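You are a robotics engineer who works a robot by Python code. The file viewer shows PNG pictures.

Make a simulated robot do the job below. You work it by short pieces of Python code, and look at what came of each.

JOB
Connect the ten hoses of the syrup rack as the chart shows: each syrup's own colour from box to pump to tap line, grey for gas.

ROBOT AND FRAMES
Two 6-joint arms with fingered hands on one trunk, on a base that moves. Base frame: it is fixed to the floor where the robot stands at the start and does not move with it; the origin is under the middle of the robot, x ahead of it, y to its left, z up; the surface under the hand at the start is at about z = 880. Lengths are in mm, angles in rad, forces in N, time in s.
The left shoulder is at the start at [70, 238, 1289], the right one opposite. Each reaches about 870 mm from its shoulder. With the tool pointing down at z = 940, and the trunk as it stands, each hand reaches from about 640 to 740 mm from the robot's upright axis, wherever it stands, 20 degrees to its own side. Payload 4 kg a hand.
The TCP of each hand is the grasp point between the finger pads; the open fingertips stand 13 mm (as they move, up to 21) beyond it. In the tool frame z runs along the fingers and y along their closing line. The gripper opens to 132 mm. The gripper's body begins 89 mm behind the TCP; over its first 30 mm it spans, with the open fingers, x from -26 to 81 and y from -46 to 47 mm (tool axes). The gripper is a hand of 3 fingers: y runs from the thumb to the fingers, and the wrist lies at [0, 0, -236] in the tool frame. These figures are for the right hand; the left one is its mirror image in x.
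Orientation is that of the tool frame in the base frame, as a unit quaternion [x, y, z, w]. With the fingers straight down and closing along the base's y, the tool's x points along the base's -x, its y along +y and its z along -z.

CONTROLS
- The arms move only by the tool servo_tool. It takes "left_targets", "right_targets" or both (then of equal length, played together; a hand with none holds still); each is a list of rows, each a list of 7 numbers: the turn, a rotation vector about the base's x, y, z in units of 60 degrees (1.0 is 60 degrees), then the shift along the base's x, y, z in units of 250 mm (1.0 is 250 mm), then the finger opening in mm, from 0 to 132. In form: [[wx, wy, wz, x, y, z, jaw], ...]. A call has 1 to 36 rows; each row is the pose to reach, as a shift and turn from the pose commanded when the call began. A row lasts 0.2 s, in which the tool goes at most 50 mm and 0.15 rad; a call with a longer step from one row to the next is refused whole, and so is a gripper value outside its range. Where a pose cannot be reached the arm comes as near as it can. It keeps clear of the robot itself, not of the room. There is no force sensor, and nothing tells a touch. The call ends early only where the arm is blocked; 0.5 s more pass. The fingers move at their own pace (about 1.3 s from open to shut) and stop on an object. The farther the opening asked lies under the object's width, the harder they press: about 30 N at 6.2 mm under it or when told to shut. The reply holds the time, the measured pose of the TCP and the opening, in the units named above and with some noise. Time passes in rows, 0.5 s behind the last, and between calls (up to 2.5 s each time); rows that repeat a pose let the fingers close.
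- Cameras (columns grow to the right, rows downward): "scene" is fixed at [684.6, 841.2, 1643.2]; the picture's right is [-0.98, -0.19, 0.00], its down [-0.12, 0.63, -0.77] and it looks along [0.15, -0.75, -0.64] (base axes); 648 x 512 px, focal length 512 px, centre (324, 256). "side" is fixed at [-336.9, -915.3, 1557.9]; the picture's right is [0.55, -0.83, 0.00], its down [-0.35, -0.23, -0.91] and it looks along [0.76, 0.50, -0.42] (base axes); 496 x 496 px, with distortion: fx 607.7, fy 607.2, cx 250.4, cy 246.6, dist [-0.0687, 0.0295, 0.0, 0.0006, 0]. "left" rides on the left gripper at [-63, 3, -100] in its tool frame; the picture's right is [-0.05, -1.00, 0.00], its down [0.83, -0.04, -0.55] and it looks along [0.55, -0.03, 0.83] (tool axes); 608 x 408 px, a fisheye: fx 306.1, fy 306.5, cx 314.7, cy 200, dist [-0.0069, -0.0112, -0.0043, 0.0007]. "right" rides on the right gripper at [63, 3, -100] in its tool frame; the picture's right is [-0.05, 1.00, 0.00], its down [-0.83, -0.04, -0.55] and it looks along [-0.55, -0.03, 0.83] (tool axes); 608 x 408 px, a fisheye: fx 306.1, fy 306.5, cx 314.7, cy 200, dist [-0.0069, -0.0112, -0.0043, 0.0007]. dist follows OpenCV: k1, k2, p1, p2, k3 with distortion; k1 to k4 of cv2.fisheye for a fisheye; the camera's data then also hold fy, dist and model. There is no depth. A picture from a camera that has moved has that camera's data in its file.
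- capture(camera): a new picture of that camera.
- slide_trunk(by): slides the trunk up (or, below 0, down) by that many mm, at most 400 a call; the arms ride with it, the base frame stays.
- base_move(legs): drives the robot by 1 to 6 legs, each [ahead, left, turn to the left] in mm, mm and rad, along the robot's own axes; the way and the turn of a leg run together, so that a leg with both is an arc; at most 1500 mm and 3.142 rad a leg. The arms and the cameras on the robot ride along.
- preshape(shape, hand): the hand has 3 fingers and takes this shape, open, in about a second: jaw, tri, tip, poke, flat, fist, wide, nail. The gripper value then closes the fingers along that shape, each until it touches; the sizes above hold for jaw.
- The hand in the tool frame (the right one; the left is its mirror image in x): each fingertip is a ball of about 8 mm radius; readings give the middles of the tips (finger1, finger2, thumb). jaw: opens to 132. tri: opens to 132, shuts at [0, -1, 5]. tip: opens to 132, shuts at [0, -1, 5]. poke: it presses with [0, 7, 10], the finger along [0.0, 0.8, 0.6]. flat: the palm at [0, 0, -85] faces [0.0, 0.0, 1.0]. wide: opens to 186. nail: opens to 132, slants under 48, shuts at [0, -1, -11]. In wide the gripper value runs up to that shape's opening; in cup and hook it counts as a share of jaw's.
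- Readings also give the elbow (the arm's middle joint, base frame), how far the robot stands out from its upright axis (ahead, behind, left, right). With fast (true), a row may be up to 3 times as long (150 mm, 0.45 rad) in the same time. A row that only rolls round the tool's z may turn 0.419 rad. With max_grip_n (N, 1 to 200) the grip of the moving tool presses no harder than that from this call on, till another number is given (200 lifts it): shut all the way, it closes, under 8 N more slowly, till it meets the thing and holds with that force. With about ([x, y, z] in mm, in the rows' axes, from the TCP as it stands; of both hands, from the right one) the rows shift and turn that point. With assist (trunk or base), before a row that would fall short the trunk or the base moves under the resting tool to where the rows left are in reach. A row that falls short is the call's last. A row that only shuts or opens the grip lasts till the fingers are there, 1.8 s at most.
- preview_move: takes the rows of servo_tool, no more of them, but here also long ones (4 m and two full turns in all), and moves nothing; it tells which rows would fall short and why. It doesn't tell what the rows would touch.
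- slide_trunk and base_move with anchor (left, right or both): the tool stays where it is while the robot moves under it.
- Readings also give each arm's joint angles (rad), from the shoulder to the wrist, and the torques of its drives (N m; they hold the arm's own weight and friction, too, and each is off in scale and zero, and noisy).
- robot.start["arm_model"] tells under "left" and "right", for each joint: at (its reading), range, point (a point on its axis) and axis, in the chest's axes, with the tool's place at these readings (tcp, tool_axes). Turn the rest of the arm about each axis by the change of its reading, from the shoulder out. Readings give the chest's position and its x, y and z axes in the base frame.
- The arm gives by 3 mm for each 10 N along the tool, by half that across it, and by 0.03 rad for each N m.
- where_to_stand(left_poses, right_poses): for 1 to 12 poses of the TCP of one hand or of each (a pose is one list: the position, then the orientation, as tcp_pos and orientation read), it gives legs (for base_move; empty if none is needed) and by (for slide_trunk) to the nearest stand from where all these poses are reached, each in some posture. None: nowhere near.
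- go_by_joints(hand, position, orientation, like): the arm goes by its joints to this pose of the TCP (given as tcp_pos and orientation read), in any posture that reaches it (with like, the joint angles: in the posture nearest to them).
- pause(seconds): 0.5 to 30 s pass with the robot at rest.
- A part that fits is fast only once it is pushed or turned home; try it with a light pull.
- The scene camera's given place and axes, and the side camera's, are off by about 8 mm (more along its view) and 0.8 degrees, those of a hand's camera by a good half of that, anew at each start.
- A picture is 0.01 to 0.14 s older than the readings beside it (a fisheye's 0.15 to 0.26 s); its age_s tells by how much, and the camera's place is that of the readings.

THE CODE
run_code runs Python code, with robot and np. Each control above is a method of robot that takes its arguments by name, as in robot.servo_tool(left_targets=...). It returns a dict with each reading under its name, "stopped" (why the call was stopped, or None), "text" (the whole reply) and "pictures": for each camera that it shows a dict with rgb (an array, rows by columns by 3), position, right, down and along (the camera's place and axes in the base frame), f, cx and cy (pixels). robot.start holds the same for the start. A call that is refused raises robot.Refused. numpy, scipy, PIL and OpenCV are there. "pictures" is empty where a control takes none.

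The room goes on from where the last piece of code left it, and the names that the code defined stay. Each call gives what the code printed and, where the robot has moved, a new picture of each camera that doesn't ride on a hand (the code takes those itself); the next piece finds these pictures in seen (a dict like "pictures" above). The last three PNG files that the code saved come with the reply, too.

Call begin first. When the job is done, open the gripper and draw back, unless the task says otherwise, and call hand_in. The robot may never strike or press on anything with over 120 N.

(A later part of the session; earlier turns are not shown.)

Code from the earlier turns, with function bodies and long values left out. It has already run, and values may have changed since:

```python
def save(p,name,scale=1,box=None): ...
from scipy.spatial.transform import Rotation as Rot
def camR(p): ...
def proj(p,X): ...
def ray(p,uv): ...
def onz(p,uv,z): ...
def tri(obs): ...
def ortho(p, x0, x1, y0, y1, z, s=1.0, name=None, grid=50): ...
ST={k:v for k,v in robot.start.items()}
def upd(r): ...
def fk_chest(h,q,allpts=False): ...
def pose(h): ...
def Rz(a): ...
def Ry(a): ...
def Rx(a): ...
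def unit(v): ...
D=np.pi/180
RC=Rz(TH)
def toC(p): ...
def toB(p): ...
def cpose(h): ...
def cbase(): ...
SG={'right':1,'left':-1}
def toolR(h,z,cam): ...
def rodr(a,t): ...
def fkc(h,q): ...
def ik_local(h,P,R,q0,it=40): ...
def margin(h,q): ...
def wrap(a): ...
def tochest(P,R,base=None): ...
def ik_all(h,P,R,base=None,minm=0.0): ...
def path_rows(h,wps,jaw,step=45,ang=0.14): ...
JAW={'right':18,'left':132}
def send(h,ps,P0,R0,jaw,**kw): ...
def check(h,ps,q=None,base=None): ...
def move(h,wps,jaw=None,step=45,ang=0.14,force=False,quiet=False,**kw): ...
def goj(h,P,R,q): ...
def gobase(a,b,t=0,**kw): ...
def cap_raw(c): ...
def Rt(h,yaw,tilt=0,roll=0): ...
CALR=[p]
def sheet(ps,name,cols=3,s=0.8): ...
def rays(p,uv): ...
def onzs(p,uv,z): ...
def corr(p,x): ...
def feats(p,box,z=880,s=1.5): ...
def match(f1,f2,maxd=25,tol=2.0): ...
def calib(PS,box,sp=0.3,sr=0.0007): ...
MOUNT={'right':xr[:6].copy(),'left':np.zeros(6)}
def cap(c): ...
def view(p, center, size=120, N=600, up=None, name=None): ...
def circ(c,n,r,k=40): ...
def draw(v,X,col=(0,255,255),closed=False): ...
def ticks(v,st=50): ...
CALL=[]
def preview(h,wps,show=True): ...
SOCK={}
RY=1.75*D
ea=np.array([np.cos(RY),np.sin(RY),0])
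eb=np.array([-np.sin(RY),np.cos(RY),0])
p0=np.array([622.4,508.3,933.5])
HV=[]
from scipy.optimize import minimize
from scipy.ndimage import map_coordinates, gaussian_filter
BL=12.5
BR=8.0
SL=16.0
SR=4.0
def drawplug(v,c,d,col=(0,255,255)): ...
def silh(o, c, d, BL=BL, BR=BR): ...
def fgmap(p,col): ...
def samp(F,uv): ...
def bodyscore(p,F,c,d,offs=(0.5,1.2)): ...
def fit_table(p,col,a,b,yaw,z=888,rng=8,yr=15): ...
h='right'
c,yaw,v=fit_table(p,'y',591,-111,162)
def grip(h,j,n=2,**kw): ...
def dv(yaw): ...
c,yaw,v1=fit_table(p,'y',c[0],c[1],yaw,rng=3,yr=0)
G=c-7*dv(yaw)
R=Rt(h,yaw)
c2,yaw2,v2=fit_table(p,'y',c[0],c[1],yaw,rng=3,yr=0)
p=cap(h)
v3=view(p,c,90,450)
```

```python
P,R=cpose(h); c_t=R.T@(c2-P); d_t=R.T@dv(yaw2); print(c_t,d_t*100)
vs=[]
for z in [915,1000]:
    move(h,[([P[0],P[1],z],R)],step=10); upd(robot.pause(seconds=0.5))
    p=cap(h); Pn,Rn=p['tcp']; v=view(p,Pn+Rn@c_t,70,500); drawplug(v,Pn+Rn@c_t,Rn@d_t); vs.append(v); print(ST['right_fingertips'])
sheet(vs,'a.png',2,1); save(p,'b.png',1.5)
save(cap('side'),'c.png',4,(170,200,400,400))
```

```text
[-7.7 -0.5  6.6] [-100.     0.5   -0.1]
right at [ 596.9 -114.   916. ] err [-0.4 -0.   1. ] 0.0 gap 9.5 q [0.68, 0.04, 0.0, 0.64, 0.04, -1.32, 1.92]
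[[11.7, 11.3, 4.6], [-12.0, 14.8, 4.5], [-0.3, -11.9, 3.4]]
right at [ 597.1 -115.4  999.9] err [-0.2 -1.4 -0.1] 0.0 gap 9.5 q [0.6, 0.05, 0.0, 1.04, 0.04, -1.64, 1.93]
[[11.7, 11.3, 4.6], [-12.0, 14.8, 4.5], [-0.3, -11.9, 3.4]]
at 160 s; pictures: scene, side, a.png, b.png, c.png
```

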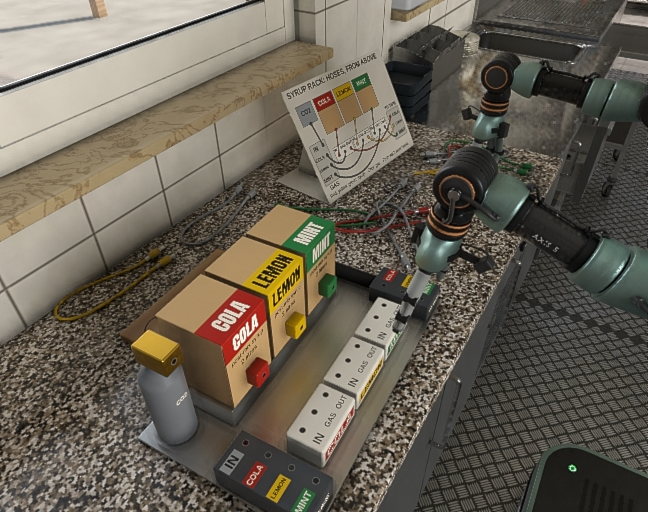

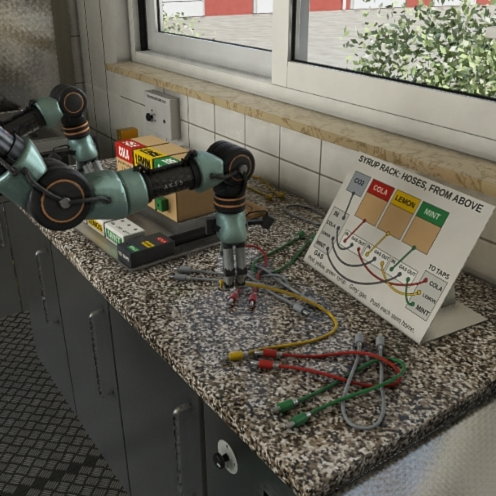

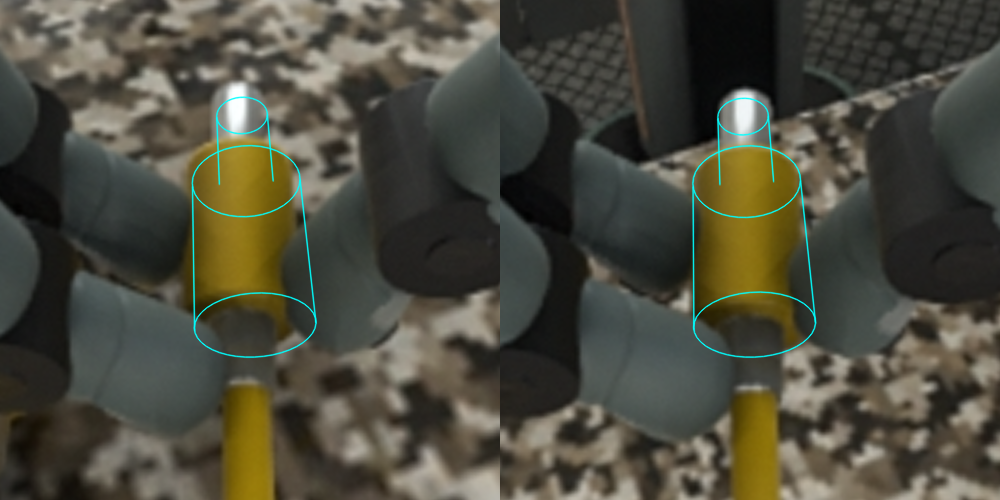

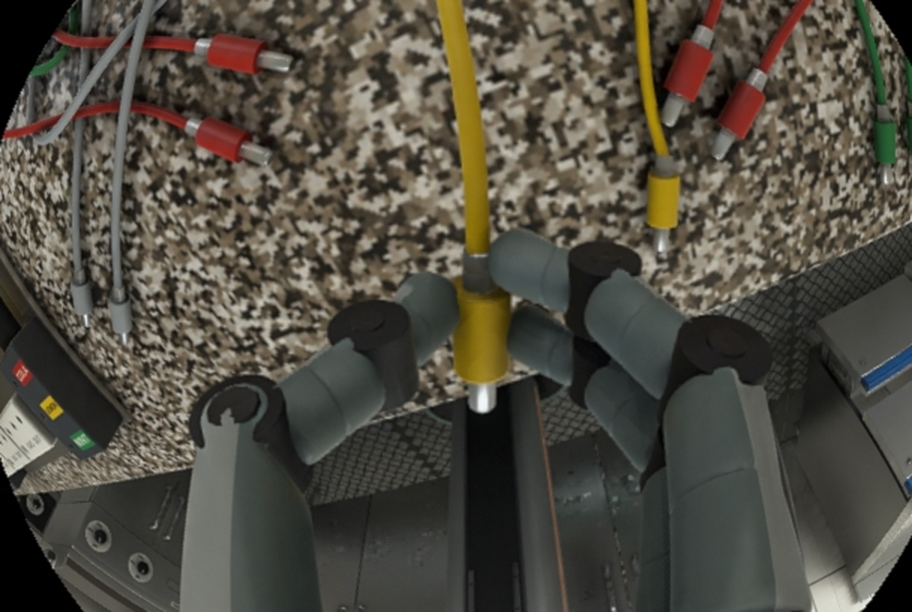

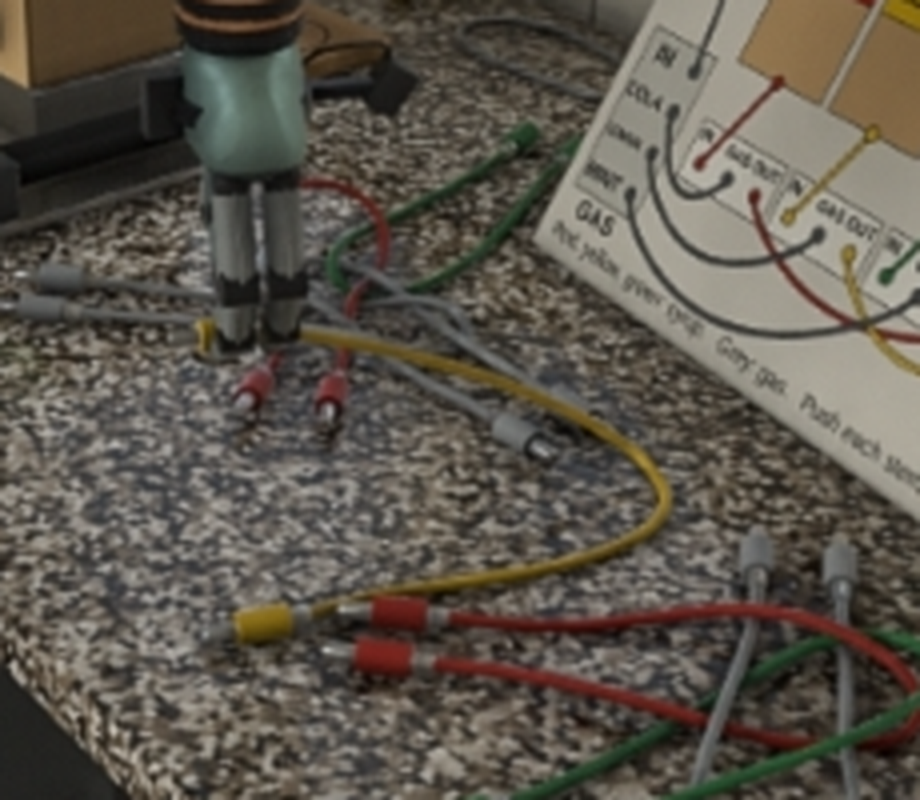

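```python
NOM={}
for hh,PS in(('right',CALR),('left',CALL)):
    T=np.array([p['tcp'][1].T@(p['position']-p['tcp'][0]) for p in PS]); Rs=Rot.from_matrix([p['tcp'][1].T@camR(p).T for p in PS])
    print(np.round(T,2).tolist()); print(((Rs*Rs.mean().inv()).as_rotvec()*1000).round(1).tolist())
    NOM[hh]=(np.median(T,0),Rs.mean().as_matrix())
for i in range(4):
    upd(robot.pause(seconds=0.5)); p=cap_raw('right'); print(np.round(p['tcp'][1].T@(p['position']-p['tcp'][0]),2).tolist(),p['position'],p['tcp'][0])
print(NOM)
```

```text
[[60.65, 4.2, -99.38], [61.6, 3.0, -99.58], [60.76, 2.21, -99.76], [63.5, 3.15, -99.16], [63.11, 3.69, -100.93], [64.89, 3.19, -101.64], [64.41, 4.64, -99.25], [63.56, 5.05, -100.32], [62.08, 3.07, -99.59], [61.62, 4.18, -101.19]]
[[-1.3, 0.6, -0.6], [-0.8, 1.1, 1.9], [1.1, 3.3, 1.3], [-1.2, 0.0, -2.6], [-0.2, -0.5, -3.0], [0.0, -1.5, -1.7], [0.8, 0.6, 0.0], [1.0, -2.0, 1.8], [0.3, 0.3, 0.2], [0.2, -2.0, 2.7]]
[[-62.53, 2.23, -99.75], [-62.51, 3.32, -98.28], [-63.89, 2.97, -99.58], [-62.48, 4.52, -99.28], [-62.62, 2.74, -99.39], [-63.76, 4.08, -99.4], [-62.34, 3.81, -99.05], [-62.44, 4.31, -99.58], [-62.93, 3.58, -97.92], [-62.23, 2.47, -99.69], [-61.22, 3.59, -99.95]]
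[[0.6, -0.7, 1.5], [-0.8, -0.5, 1.2], [-0.6, -0.3, 0.7], [0.4, 1.8, -2.9], [1.3, -0.2, 1.5], [0.5, -1.4, -0.2], [1.2, 1.3, -0.2], [-0.1, -0.4, -1.0], [-2.1, -0.3, 1.3], [0.3, -0.5, -0.4], [-0.8, 1.2, -1.6]]
[63.54, 2.3, -99.25] [ 655.2 -141.2 1099.2] [ 597.2 -115.3  999.9]
[63.48, 2.23, -99.35] [ 655.2 -141.2 1099.3] [ 597.3 -115.4  999.9]
[63.47, 2.23, -99.25] [ 655.2 -141.2 1099.2] [ 597.3 -115.4  999.9]
[63.47, 2.23, -99.25] [ 655.2 -141.2 1099.2] [ 597.3 -115.4  999.9]
{'right': (array([ 62.6,   3.4, -99.7]), array([[-0.1, -0.8, -0.6],
       [ 1. , -0. , -0. ],
       [-0. , -0.6,  0.8]])), 'left': (array([-62.5,   3.6, -99.4]), array([[-0.1,  0.8,  0.6],
       [-1. , -0. , -0. ],
       [-0. , -0.6,  0.8]]))}
at 163 s; pictures: scene, side
```

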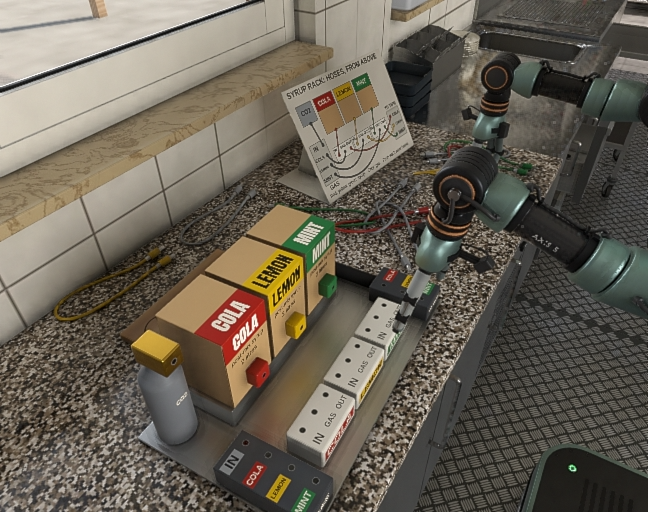

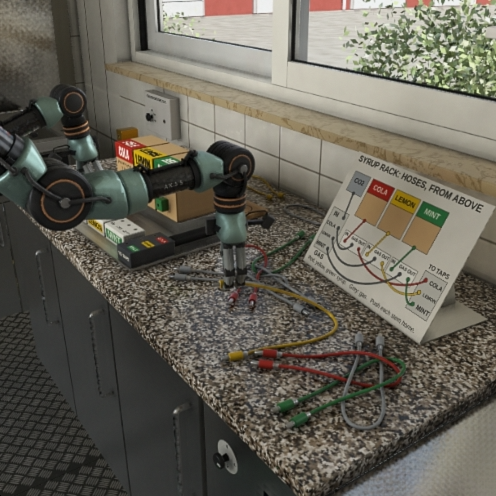

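```python
TCAM={}
for hh in('right','left'):
    Rn=NOM[hh][1]; q=dict(p); q={k:v for k,v in q.items() if k in('f','fy','cx','cy','dist','model')}
    q['position']=np.array([63.*SG[hh],3,-100]); q['right'],q['down'],q['along']=Rn.T
    TCAM[hh]=corr(q,MOUNT[hh]); print(hh,TCAM[hh]['position'])
def cap(c):
    p=cap_raw(c)
    if c not in TCAM: return p
    R=camR(p).T@NOM[c][1].T; P1=p['position']-R@np.array([63.*SG[c],3,-100]); P=(P1+p['tcp'][0])/2
    R=Rot.from_matrix([R,p['tcp'][1]]).mean().as_matrix()
    return place(dict(p,tips=np.array(ST[c+'_fingertips'])),P,R)
def place(p,P,R):
    T=TCAM[p['cam']]; q=dict(p); q['position']=P+R@T['position']
    for k in('right','down','along'): q[k]=R@T[k]
    q['tcp']=(P,R); return q
def intool(p): return place(p,np.zeros(3),np.eye(3))
h='right'
P,R=cpose(h)
move(h,[([P[0],P[1],900],R)],step=15); move(h,[([P[0],P[1],895],R)],step=5); grip(h,30)
move(h,[([P[0],P[1],1000],R)],step=25); grip(h,132)
move(h,[([590,-120,1020],Rt(h,-90)),([600,-110,1050],Rt(h,0,20))])
gobase(100,400,0)
move(h,[([760,160,1150],Rt(h,15,35))]); upd(robot.pause(seconds=0.5))
p=cap(h); save(p,'a.png',2); ortho(p,850,1300,0,800,884,1.5,'b.png')
for P in([1140,450,892],[1140,120,892]):
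    pp=[float(x) for x in np.r_[toB(P),Rot.from_matrix(RC@Rt(h,-90)).as_quat()]]
    print(robot.where_to_stand(right_poses=[pp])['text'])
```

```text
right [ 64.5   1.8 -90.6]
left [ -58.     4.  -102.3]
right at [ 599.  -113.7  899.5] err [ 1.7  1.7 -0.5] 0.003 gap 9.4 q [0.74, 0.04, 0.0, 0.49, 0.03, -1.22, 1.92]
right at [ 595.7 -115.8  895.5] err [-1.6 -0.4  0.5] 0.0 gap 9.4 q [0.73, 0.04, 0.0, 0.48, 0.04, -1.21, 1.92]
right gap 31.3 [[12.1, 23.1, 5.0], [-12.1, 24.1, 4.9], [0.0, -23.8, 3.9]]
right at [ 598.2 -115.9  997.9] err [ 0.9 -0.5 -2.1] 0.0 gap 31.3 q [0.6, 0.06, 0.0, 1.03, 0.04, -1.64, 1.93]
right gap 131.9 [[11.8, 74.1, 5.2], [-11.9, 73.8, 5.5], [0.0, -75.1, 3.5]]
right at [ 598.3 -109.7 1052. ] err [-1.7  0.3  2. ] 0.005 gap 131.9 q [0.34, 0.06, 0.0, 1.57, 0.06, -1.55, -1.57]
base [ 98.7 402. ] -0.005 1492
right at [ 759.9  160.3 1151.6] err [-0.1  0.3  1.6] 0.002 gap 131.9 q [0.46, 0.11, 0.0, 1.62, 0.26, -1.48, -1.8]
legs: None
by: None
legs: None
by: None
at 181 s; pictures: scene, side, a.png, b.png
```

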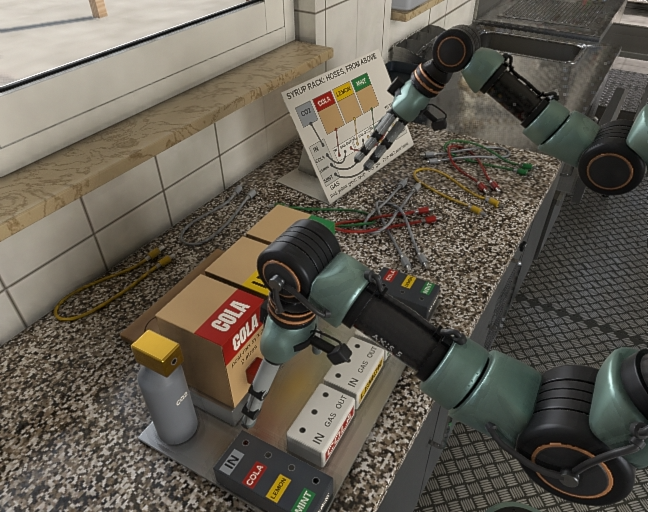

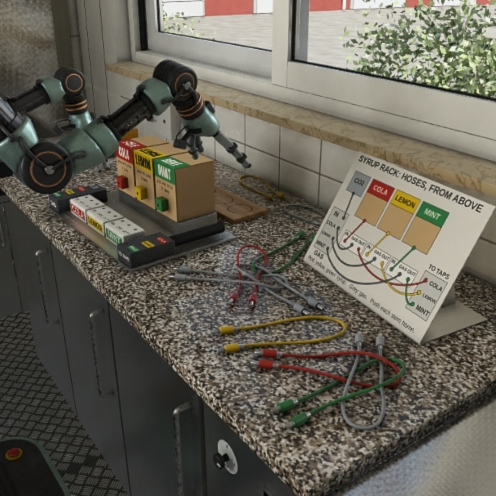

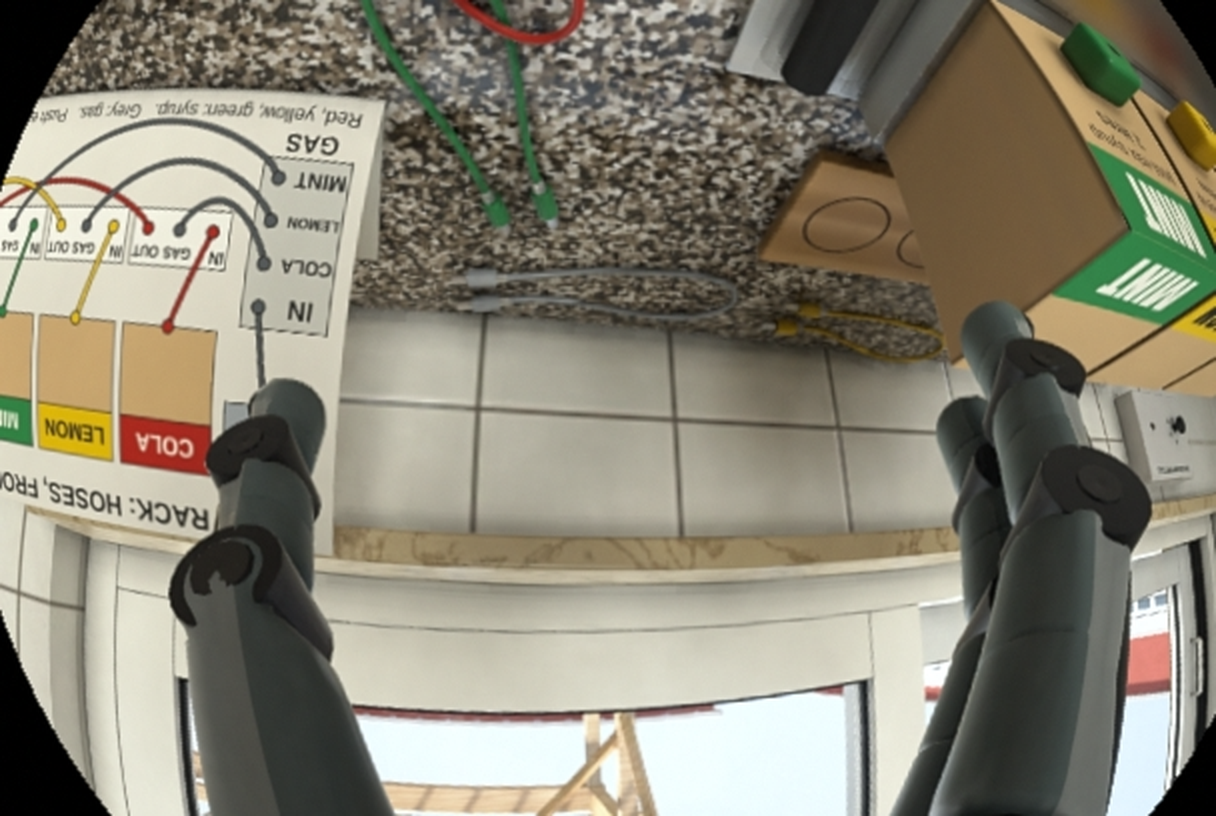

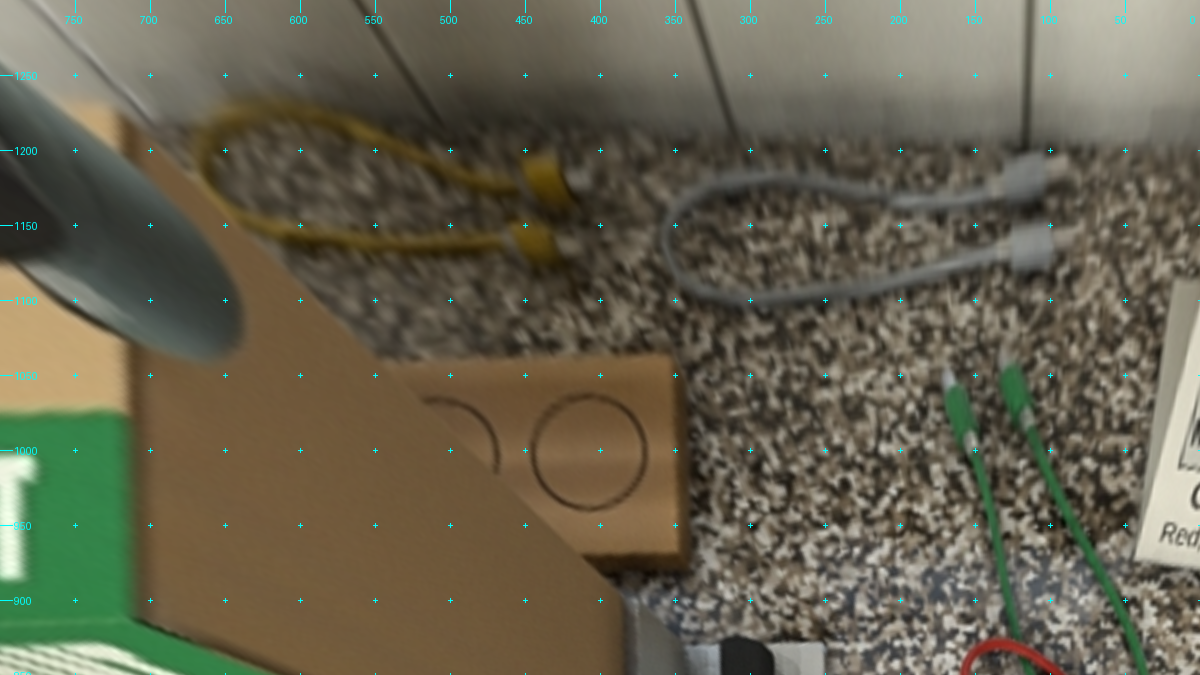

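```python
pb=p
def fixcam(c):
    q=dict(robot.start['pictures'][c])
    for k in('position','right','down','along'): q[k]=toC(q[k])
    return q
psc=fixcam('scene'); psd=fixcam('side')
def c3(u,v): return np.array([110+u/3,180+v/3])
print('mint top front',tri([(pb,np.array([1130,235])/2),(psc,c3(675,125))]))
print('mint top back',tri([(pb,np.array([955,365])/2),(psc,c3(505,72))]))
for uv in [(333,497),(135,412)]: print(onz(psc,c3(*uv),1060))
print('chart TL',tri([(psc,(281,94)),(psd,(359,151))]),'TR',tri([(psc,(379,51)),(psd,(495,207))]))
print('chart BL',onz(psc,(330,203),880),onz(psd,(304,260),880),'BR',onz(psc,(414,147),880),onz(psd,(421,343),880))
# sill: front top edge
def rayplane(p,uv,a):
    v=ray(p,uv); o=p['position']; return o+v*(a-o[0])/v[0]
for a in (1140,1160,1180,1200):
    print(a,[rayplane(pb,np.array(uv)/2,a)[2].round() for uv in [(600,537),(600,555)]],[rayplane(psc,uv,a)[2].round() for uv in [(100,192),(100,175)]])
print('wall base',onz(pb,np.array([485,315])/2,880),onz(psc,(100,280),880))
for z in (1040,1060,1080,1100): print(z,[onz(psc,c3(*uv),z) for uv in [(62,497),(120,450),(205,490),(160,540)]])
save(CALR[2],'a.png',2); save(CALR[6],'b.png',2)
print(ST['stands out'])
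```

```text
mint top front (array([ 743.3,  346.9, 1077.6]), [array([ 0.5, -1.5]), array([-0.5, -0.5])])
mint top back (array([ 868. ,  353.3, 1076.3]), [array([ 0., -0.]), array([-0.,  0.])])
[ 740.6  681.5 1060. ]
[ 865.5  690.8 1060. ]
chart TL (array([1076.3,   39.2, 1144.7]), [array([0.2, 0.5]), array([ 0.2, -0.4])]) TR (array([1018.7, -381.5, 1141. ]), [array([0.1, 0.3]), array([ 0.2, -0.3])])
chart BL [930.9  45.4 880. ] [925.7  58.4 880. ] BR [ 866.1 -360.   880. ] [ 867.1 -364.1  880. ]
1140 [np.float64(1114.0), np.float64(1129.0)] [np.float64(1119.0), np.float64(1150.0)]
1160 [np.float64(1111.0), np.float64(1126.0)] [np.float64(1105.0), np.float64(1138.0)]
1180 [np.float64(1108.0), np.float64(1124.0)] [np.float64(1092.0), np.float64(1125.0)]
1200 [np.float64(1105.0), np.float64(1121.0)] [np.float64(1079.0), np.float64(1112.0)]
wall base [1213.5  117.3  880. ] [1209.7  569.3  880. ]
1040 [array([ 871.3,  741.1, 1040. ]), array([ 869.7,  703. , 1040. ]), array([ 812.6,  700. , 1040. ]), array([ 809. ,  735.3, 1040. ])]
1060 [array([ 854.2,  750.5, 1060. ]), array([ 852.6,  713.7, 1060. ]), array([ 797.4,  710.8, 1060. ]), array([ 793.9,  744.9, 1060. ])]
1080 [array([ 837. ,  759.9, 1080. ]), array([ 835.6,  724.4, 1080. ]), array([ 782.2,  721.6, 1080. ]), array([ 778.8,  754.5, 1080. ])]
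1100 [array([ 819.9,  769.3, 1100. ]), array([ 818.5,  735. , 1100. ]), array([ 767. ,  732.3, 1100. ]), array([ 763.8,  764.1, 1100. ])]
[699.0, 266.0, 344.0, 325.0]
at 181 s; pictures: a.png, b.png
```

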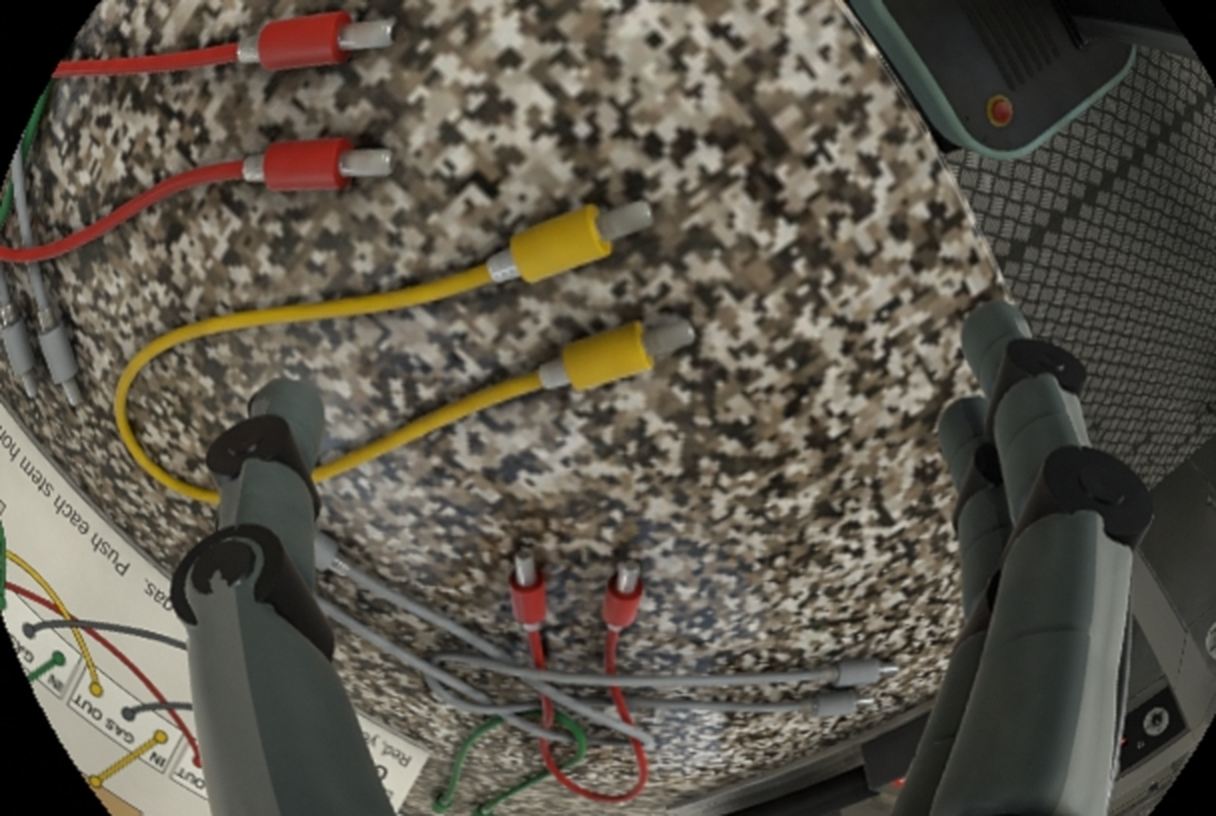

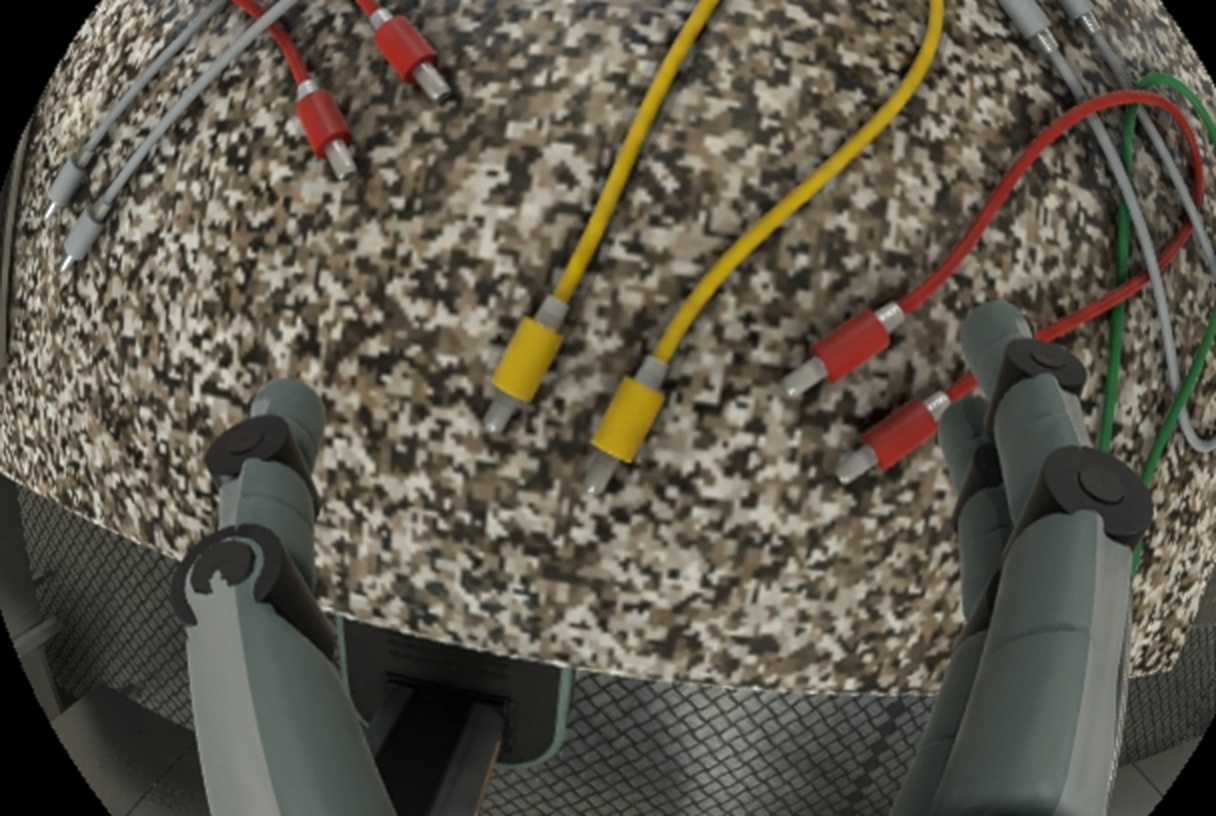

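```python
h='right'
move(h,[([620,150,1080],Rt(h,0,20))],quiet=True)
gobase(0,400,0)
move(h,[([480,130,1020],Rt(h,0,0)),([400,130,960],Rt(h,-90,0)),([400,150,960],Rt(h,-180,-15))],quiet=False); upd(robot.pause(seconds=0.5))
b1=cap(h)
move(h,[([370,0,960],Rt(h,-180,-15))],quiet=False); upd(robot.pause(seconds=0.5))
b2=cap(h); save(b1,'a.png',2); save(b2,'b.png',2); print(cbase(),ST['stands out'])
```

```text
base [ -2.1 405.5] -0.005 1492
right at [401.2 151.  958.3] err [ 1.2  1.  -1.7] 0.007 gap 131.9 q [-0.24, 0.06, 0.0, 1.96, 0.06, -1.45, 1.6]
right at [371.   -1.7 959.6] err [ 1.  -1.7 -0.4] 0.005 gap 131.9 q [-0.41, 0.74, 0.0, 1.9, 0.61, -1.16, 1.81]
[  -1.7  405.5   -0.  1491.7] [565.0, 255.0, 343.0, 529.0]
at 192 s; pictures: scene, side, a.png, b.png
```

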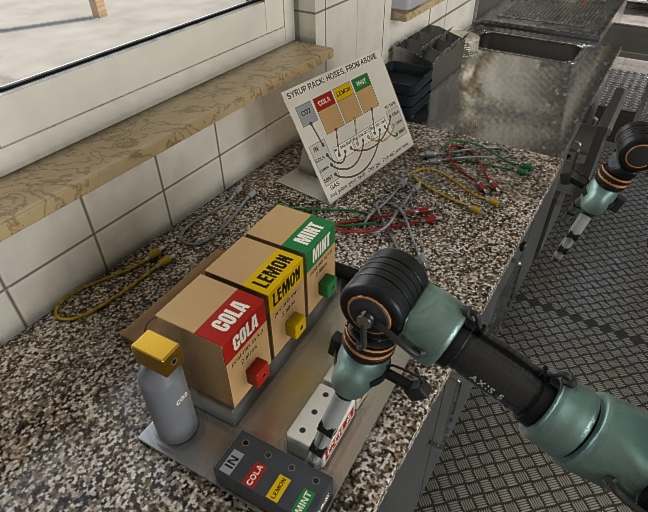

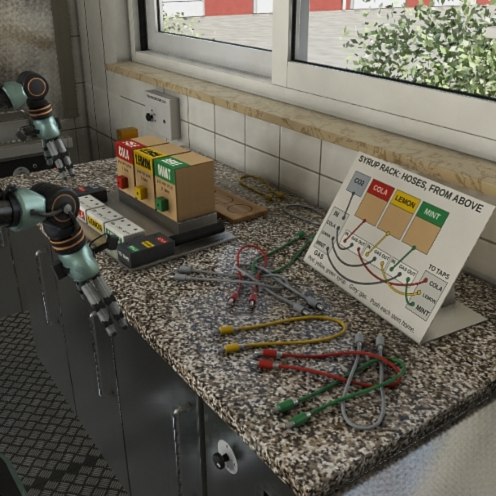

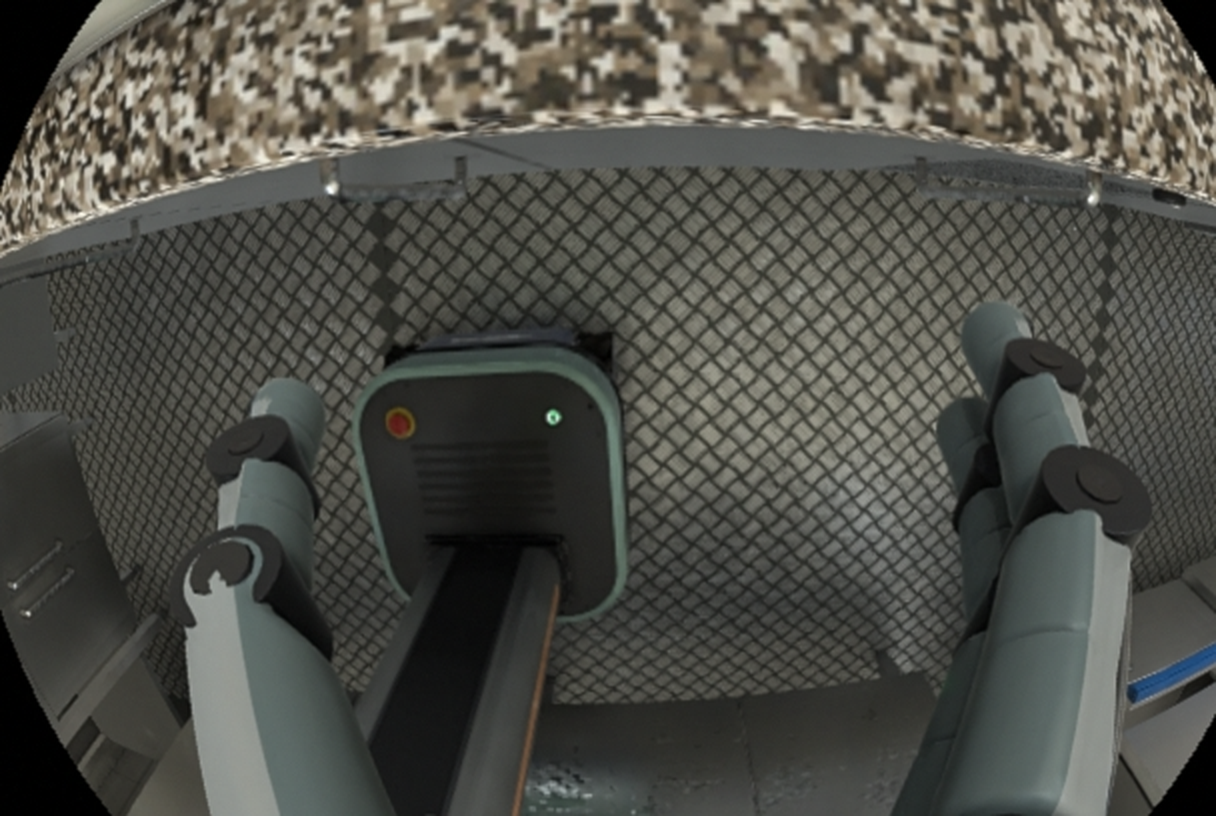

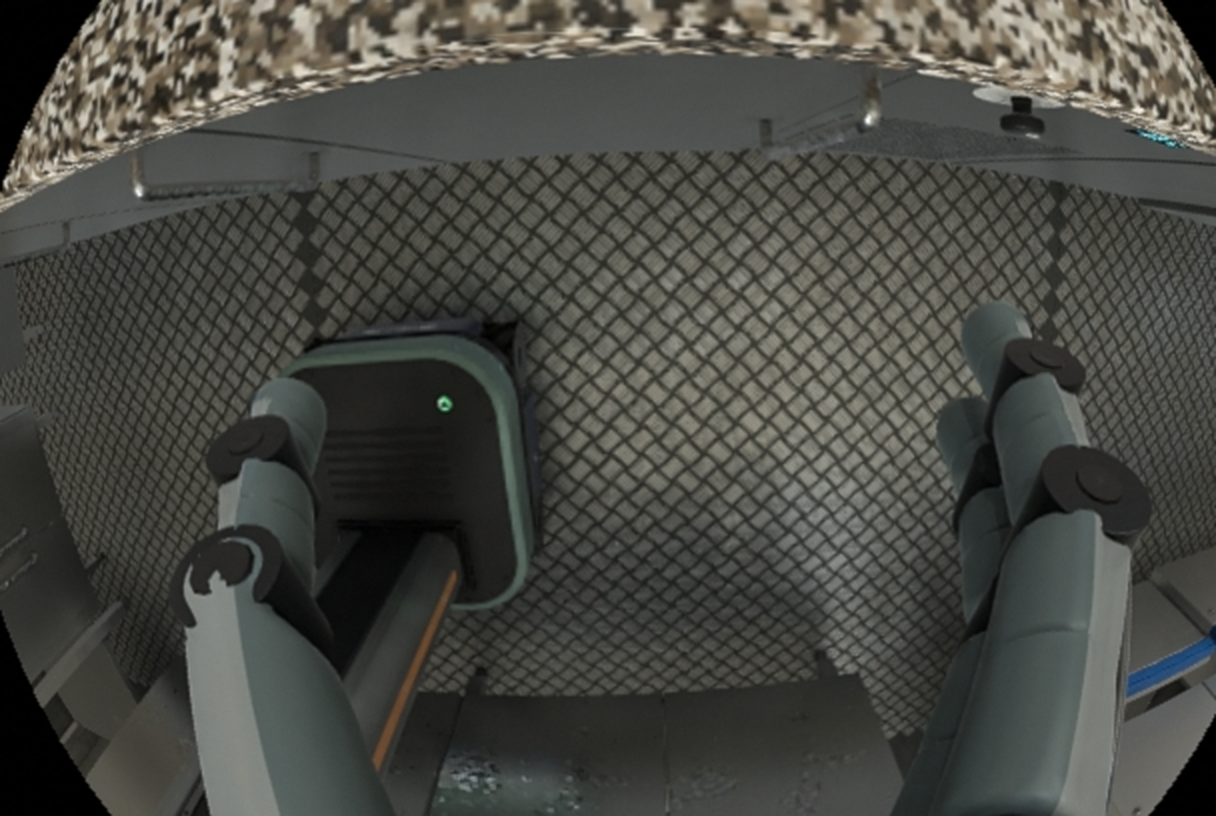

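```python
H=lambda u,v:np.array([u,v])/2
X,e=tri([(b1,H(553,417)),(b2,H(444,404))]); print('led',X,e); zb=X[2]
print('top outline',[ (onz(b1,H(*uv),zb)-np.r_[cbase()[:2],0]) for uv in [(490,360),(612,480),(356,430),(590,618)]])
print('low outline',[ (onz(b2,H(*uv),z)-np.r_[cbase()[:2],0]) for z in(50,120) for uv in [(440,318),(517,324),(538,440),(538,550)]])
print('handle top',tri([(b1,H(331,190)),(b2,H(139,192))]),'bot',tri([(b1,H(461,192)),(b2,H(313,186))]))
print('handle root',tri([(b1,H(461,157)),(b2,H(313,153))]))
print('handle2',tri([(b1,H(1093,202)),(b2,H(871,122))]))
print('knob',tri([(b1,H(1170,200)),(b2,H(1022,130))]))
print('door bottom',[onz(b2,H(680,152),z) for z in(0,60,100)])
print('back',onz(b2,H(600,696),150),onz(b2,H(820,650),0))
```

```text
led [146.5 282.4 253.1] [array([-0. ,  0.2]), array([ 0. , -0.2])]
top outline [array([236.8, -41.2, 253.1]), array([  46.7, -201.3,  253.1]), array([139.2, 190. , 253.1]), array([-212.1, -148.4,  253.1])]
low outline [array([239.1, -64.9,  50. ]), array([ 219. , -201.9,   50. ]), array([   5.7, -218.5,   50. ]), array([-227.3, -192.5,   50. ]), array([250.9, -88.7, 120. ]), array([ 232.2, -216.2,  120. ]), array([  33.6, -231.7,  120. ]), array([-183.3, -207.5,  120. ])]
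handle top (array([462.9, 313.5, 753.7]), [array([-0.1,  0.5]), array([ 0. , -0.4])]) bot (array([460.7, 311. , 502.6]), [array([-0. ,  0.3]), array([ 0. , -0.3])])
handle root (array([494.1, 308.9, 502.1]), [array([-0. ,  0.1]), array([ 0. , -0.1])])
handle2 (array([ 451.6, -128.6,  758.1]), [array([-0. ,  0.1]), array([ 0. , -0.1])])
knob (array([ 465. , -255.2,  720.6]), [array([-0.2,  0.7]), array([ 0.2, -0.9])])
door bottom [array([495.3, -87.8,   0. ]), array([490.4, -83.1,  60. ]), array([487.2, -79.9, 100. ])]
back [-538.7  109.1  150. ] [-587.2 -400.3    0. ]
at 192 s; pictures: none, as the robot has not moved
```

```python
ENV={'counter':([467,-1500,0],[1300,1180,880]),'wall':([1210,-1500,0],[1400,1600,2500]),'sill':([1148,-500,1105],[1300,1300,1132]),
'boxes':([738,345,880],[870,692,1078]),'spouts':([708,378,950],[745,645,987]),'co2':([762,700,880],[830,772,1100]),
'pumps':([580,338,880],[642,680,933.5]),'taps':([552,245,880],[675,318,928.5]),'gas':([538,697,880],[702,772,928.5]),
'tray':([535,240,880],[875,778,884]),'pipe':([670,270,880],[875,310,915]),'board':([925,345,880],[1065,700,897]),
'oven':([467,1230,0],[1300,1900,1400]),'sinkstuff':([850,-1200,880],[1210,-520,1050])}
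CH=np.array([[928,50,880],[866,-362,880],[1076,39,1145],[1019,-382,1141]],float)
CHP=np.array([(1-t)*((1-s)*CH[0]+s*CH[1])+t*((1-s)*CH[2]+s*CH[3]) for s in np.linspace(0,1,22) for t in np.linspace(0,1,16)])
def spheres(h,q,base,jaw=20,P=None,R=None):
    Pc,Rc,pts,axs=fkc(h,q); Rb=Rz(base[2]); o=np.array([base[0],base[1],base[3]])+Rb@np.array([3.5,0,0])
    pts=pts@Rb.T+o
    if P is None: P=Rb@Pc+o; R=Rb@Rc
    S,E,W=pts[1],pts[2],pts[4]; L=[]
    for t in np.linspace(0,1,6): L.append((S+(E-S)*t,80 if t in(0,1) else 62,'upper'))
    for t in np.linspace(0.2,1,6): L.append((E+(W-E)*t,62 if t<0.5 or t==1 else 45,'fore'))
    for z,r in((-190,45),(-150,38)): L.append((P+R@np.array([0,0,z]),r,'hand'))
    s=SG[h]
    for y in(-20,20): L.append((P+R@np.array([0,y,-112]),29,'palm'))
    L.append((P+R@np.array([68*s,3,-104]),20,'cam')); L.append((P+R@np.array([-35*s,0,-135]),20,'palm'))
    w=jaw/2+8
    for x,sy in((12,1),(-12,1),(0,-1)):
        for y,z,r in((w,4.5,8),(w+20*(1-jaw/200),-9-jaw/14,10),(max(50,w+5),-40,12),(max(38,w*0.6),-70,11)): L.append((P+R@np.array([x,sy*y,z]),r,'finger'))
    return L
def clearance(h,q,base,jaw=20,P=None,R=None):
    L=spheres(h,q,base,jaw,P,R); C=np.array([l[0] for l in L]); r=np.array([l[1] for l in L]); best={}
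    isf=np.array([l[2]=='finger' for l in L]); Dm={}
    for k,(lo,hi) in ENV.items():
        Dm[k]=np.linalg.norm(np.maximum(0,np.maximum(np.array(lo)-C,C-np.array(hi))),axis=1)-r
    Dm['chart']=np.linalg.norm(C[:,None]-CHP[None],axis=2).min(1)-r-5
    out=[]
    for m in(~isf,isf):
        k=min(Dm,key=lambda k:Dm[k][m].min()); i=np.where(m)[0][Dm[k][m].argmin()]; out.append((round(float(Dm[k][i]),1),k,L[i][2]))
    return out
def armgap(qr,ql,base):
    A=spheres('right',qr,base,JAW['right']); B=spheres('left',ql,base,JAW['left'])
    CA=np.array([l[0] for l in A]); CB=np.array([l[0] for l in B])
    return (np.linalg.norm(CA[:,None]-CB[None],axis=2)-np.array([l[1] for l in A])[:,None]-np.array([l[1] for l in B])[None]).min()
def Q(h): return np.array(ST[h+'_joint angles'])
def check(h,ps,q=None,base=None,jaw=None):
    q=Q(h) if q is None else q; mm=9; jump=0; base=cbase() if base is None else base; cl=[(999,),(999,)]; q2m=9
    for i,(P,R) in enumerate(ps):
        q2,ok=ik_local(h,*tochest(P,R,base),q)
        if not ok: return -9,i,q,cl
        jump=max(jump,np.abs(q2-q).max()); q=q2; mm=min(mm,margin(h,q))
        c=clearance(h,q,base,JAW[h] if jaw is None else jaw,P,R); cl=[min(a,b,key=lambda t:t[0]) for a,b in zip(cl,c)]
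    return mm,jump,q,cl
def rowsof(h,ps,P0,R0,jaw):
    return [[float(x) for x in list(toB(Rot.from_matrix(R@R0.T).as_rotvec())/(np.pi/3))+list(toB(P-P0)/250)+[jaw]] for P,R in ps]
def move(h,wps,jaw=None,step=45,ang=0.14,force=False,quiet=False,minc=8,minf=-3,**kw):
    jw=JAW[h] if jaw is None else jaw
    ps=path_rows(h,wps,jw,step,ang)
    mm,j,q,cl=check(h,ps,jaw=jw)
    if not force:
        if mm<0.0: raise Exception(f'path out of reach: margin {mm} at {j} q {np.round(q,2).tolist()}')
        if cl[0][0]<minc or cl[1][0]<minf: raise Exception(f'clearance {cl}')
        if j>0.8: raise Exception(f'joint jump {j}')
    P0,R0=cpose(h)
    if not force:
        pp=ps if len(ps)<=36 else [ps[int(round(i))] for i in np.linspace(0,len(ps)-1,36)]
        r=robot.preview_move(**{h+'_targets':rowsof(h,pp,P0,R0,jw)})
        if 'every row is in reach' not in r: raise Exception(r['text'][:420])
    JAW[h]=jw
    for i in range(0,len(ps),36):
        r=upd(robot.servo_tool(**{h+'_targets':rowsof(h,ps[i:i+36],P0,R0,jw)},**kw)); P0,R0=ps[min(i+35,len(ps)-1)]
        if r['stopped']: raise Exception('STOPPED '+str(r['stopped']))
    P,R=cpose(h); e=P-ps[-1][0]; ea_=np.linalg.norm(Rot.from_matrix(R@ps[-1][1].T).as_rotvec())
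    if not quiet or np.linalg.norm(e)>4.5: print(h,'at',P,'err',e,round(ea_,3),'gap',ST[h+'_finger_gap'],'q',np.round(Q(h),2).tolist(),cl)
    if np.linalg.norm(e)>12: raise Exception('fell short: '+r['text'][:300])
    return r
_gobase=gobase
def gobase(a,b,t=0,force=False,minf=10,**kw):
    c=cbase(); g=np.array([a,b,t,c[3]]); anc=kw.get('anchor'); n=int(max(np.linalg.norm(g[:2]-c[:2])/30,abs(t-c[2])/0.05))+2
    if not force:
        for s in np.linspace(0,1,n):
            bb=c+(g-c)*s; ext=bb[0]+abs(np.cos(bb[2]))*240+abs(np.sin(bb[2]))*220
            if ext>478: raise Exception(f'base too near {ext}')
            for h in('right','left'):
                if anc in(h,'both'): continue
                cl=clearance(h,Q(h),bb,JAW[h])
                if s>0 and (cl[0][0]<12 or cl[1][0]<minf): raise Exception(f'{h} clearance {cl} at base {bb}')
    return _gobase(a,b,t,**kw)
def trunk(z,**kw):
    c=cbase(); anc=kw.get('anchor')
    for h in('right','left'):
        if anc in(h,'both'): continue
        cl=clearance(h,Q(h),np.r_[c[:3],z],JAW[h])
        if cl[0][0]<12 or cl[1][0]<5: raise Exception(f'{h} clearance {cl}')
    r=upd(robot.slide_trunk(by=float(z-c[3]),**kw))
    if r['stopped']: print('STOPPED',r['stopped'])
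    print('trunk',round(cbase()[3])); return r
h='right'
move(h,[([450,80,1010],Rt(h,-150,-10)),([540,130,1020],Rt(h,-70,0)),([560,130,1020],Rt(h,0,0))],quiet=True)
gobase(0,280,0)
move('left',[([440,560,1020],Rt('left',0,10))])
gobase(200,280,0)
move(h,[([800,30,985],Rt(h,0,-5))]); upd(robot.pause(seconds=0.5)); p=cap(h)
ortho(p,660,920,-120,200,886,4,'a.png')
```

```text
Traceback (most recent call last):
  File "code26", line 92, in <module>
    move(h,[([450,80,1010],Rt(h,-150,-10)),([540,130,1020],Rt(h,-70,0)),([560,130,1020],Rt(h,0,0))],quiet=True)
    ~~~~^^^^^^^^^^^^^^^^^^^^^^^^^^^^^^^^^^^^^^^^^^^^^^^^^^^^^^^^^^^^^^^^^^^^^^^^^^^^^^^^^^^^^^^^^^^^^^^^^^^^^^^
  File "code26", line 61, in move
    if 'every row is in reach' not in r: raise Exception(r['text'][:420])
                                         ^^^^^^^^^^^^^^^^^^^^^^^^^^^^^^^^
Exception: right hand would fall short: row 24 (row 24: joint 6 at its end (1 is at the shoulder); short by 1.0 mm and 1.676 rad; another posture of the arm reaches the last pose; with assist the robot looks for a place from which the rows are in reach)
right fingertips at the last pose, as now bent (base frame): [[585.0, 5.0, 1016.0], [607.0, -3.0, 1016.0], [545.0, -139.0, 1017.0]]
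at 192 s; pictures: scene, side
```

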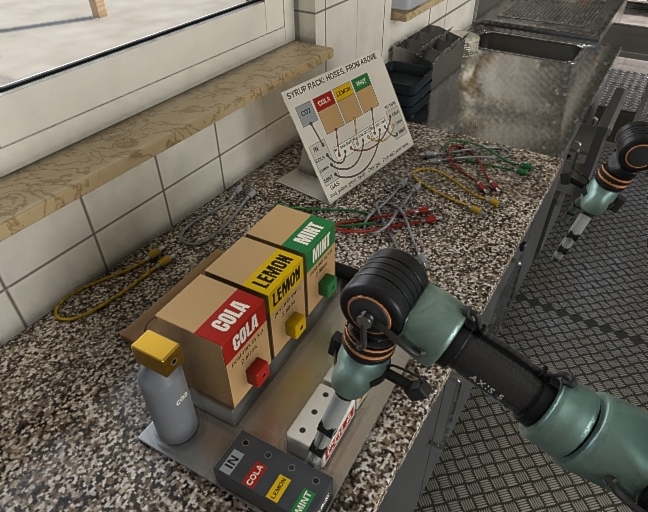

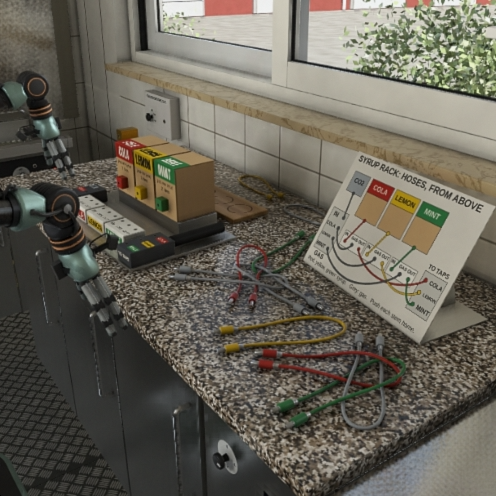

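```python
def move(h,wps,jaw=None,step=45,ang=0.14,force=False,quiet=False,minc=8,minf=-3,**kw):
    jw=JAW[h] if jaw is None else jaw
    ps=path_rows(h,wps,jw,step,ang)
    mm,j,q,cl=check(h,ps,jaw=jw)
    if not force:
        if mm<0.0: raise Exception(f'path out of reach: margin {mm} at {j} q {np.round(q,2).tolist()}')
        if cl[0][0]<minc or cl[1][0]<minf: raise Exception(f'clearance {cl}')
        if j>0.8: raise Exception(f'joint jump {j}')
    P0,R0=cpose(h); i=0
    while i<len(ps):
        k=i+1
        while k<len(ps) and k-i<36 and Rot.from_matrix(ps[k][1]@R0.T).magnitude()<2.3: k+=1
        rows=rowsof(h,ps[i:k],P0,R0,jw)
        if not force:
            r=robot.preview_move(**{h+'_targets':rows})
            if 'every row is in reach' not in r: raise Exception(r['text'][:420])
        JAW[h]=jw
        r=upd(robot.servo_tool(**{h+'_targets':rows},**kw)); P0,R0=ps[k-1]; i=k
        if r['stopped']: raise Exception('STOPPED '+str(r['stopped']))
        if np.linalg.norm(cpose(h)[0]-P0)>12: raise Exception('fell short: '+r['text'][:300])
    P,R=cpose(h); e=P-ps[-1][0]; ea_=np.linalg.norm(Rot.from_matrix(R@ps[-1][1].T).as_rotvec())
    if not quiet or np.linalg.norm(e)>4.5: print(h,'at',P,'err',e,round(ea_,3),'gap',ST[h+'_finger_gap'],'q',np.round(Q(h),2).tolist(),cl)
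    return r
h='right'
move(h,[([450,80,1010],Rt(h,-150,-10)),([540,130,1020],Rt(h,-70,0)),([560,130,1020],Rt(h,0,0))],quiet=True)
gobase(0,280,0)
move('left',[([440,560,1020],Rt('left',0,10))])
gobase(200,280,0)
move(h,[([800,30,985],Rt(h,0,-5))]); upd(robot.pause(seconds=0.5)); p=cap(h)
ortho(p,660,920,-120,200,886,4,'a.png')
```

```text
base [  1.4 277.7] 0.001 1492
left at [ 438.3  559.5 1019.7] err [-1.7 -0.5 -0.3] 0.002 gap 131.9 q [-0.04, 0.19, 0.0, 1.96, 0.19, -1.74, -1.5] [(199.5, 'pumps', 'palm'), (105.7, 'pumps', 'finger')]
base [199.1 276.9] 0.0 1491
right at [798.9  27.7 986. ] err [-1.1 -2.3  1. ] 0.004 gap 131.9 q [0.73, 0.02, 0.0, 0.78, 0.02, -1.59, -1.59] [(158.4, 'chart', 'palm'), (91.5, 'counter', 'finger')]
at 205 s; pictures: scene, side, a.png
```

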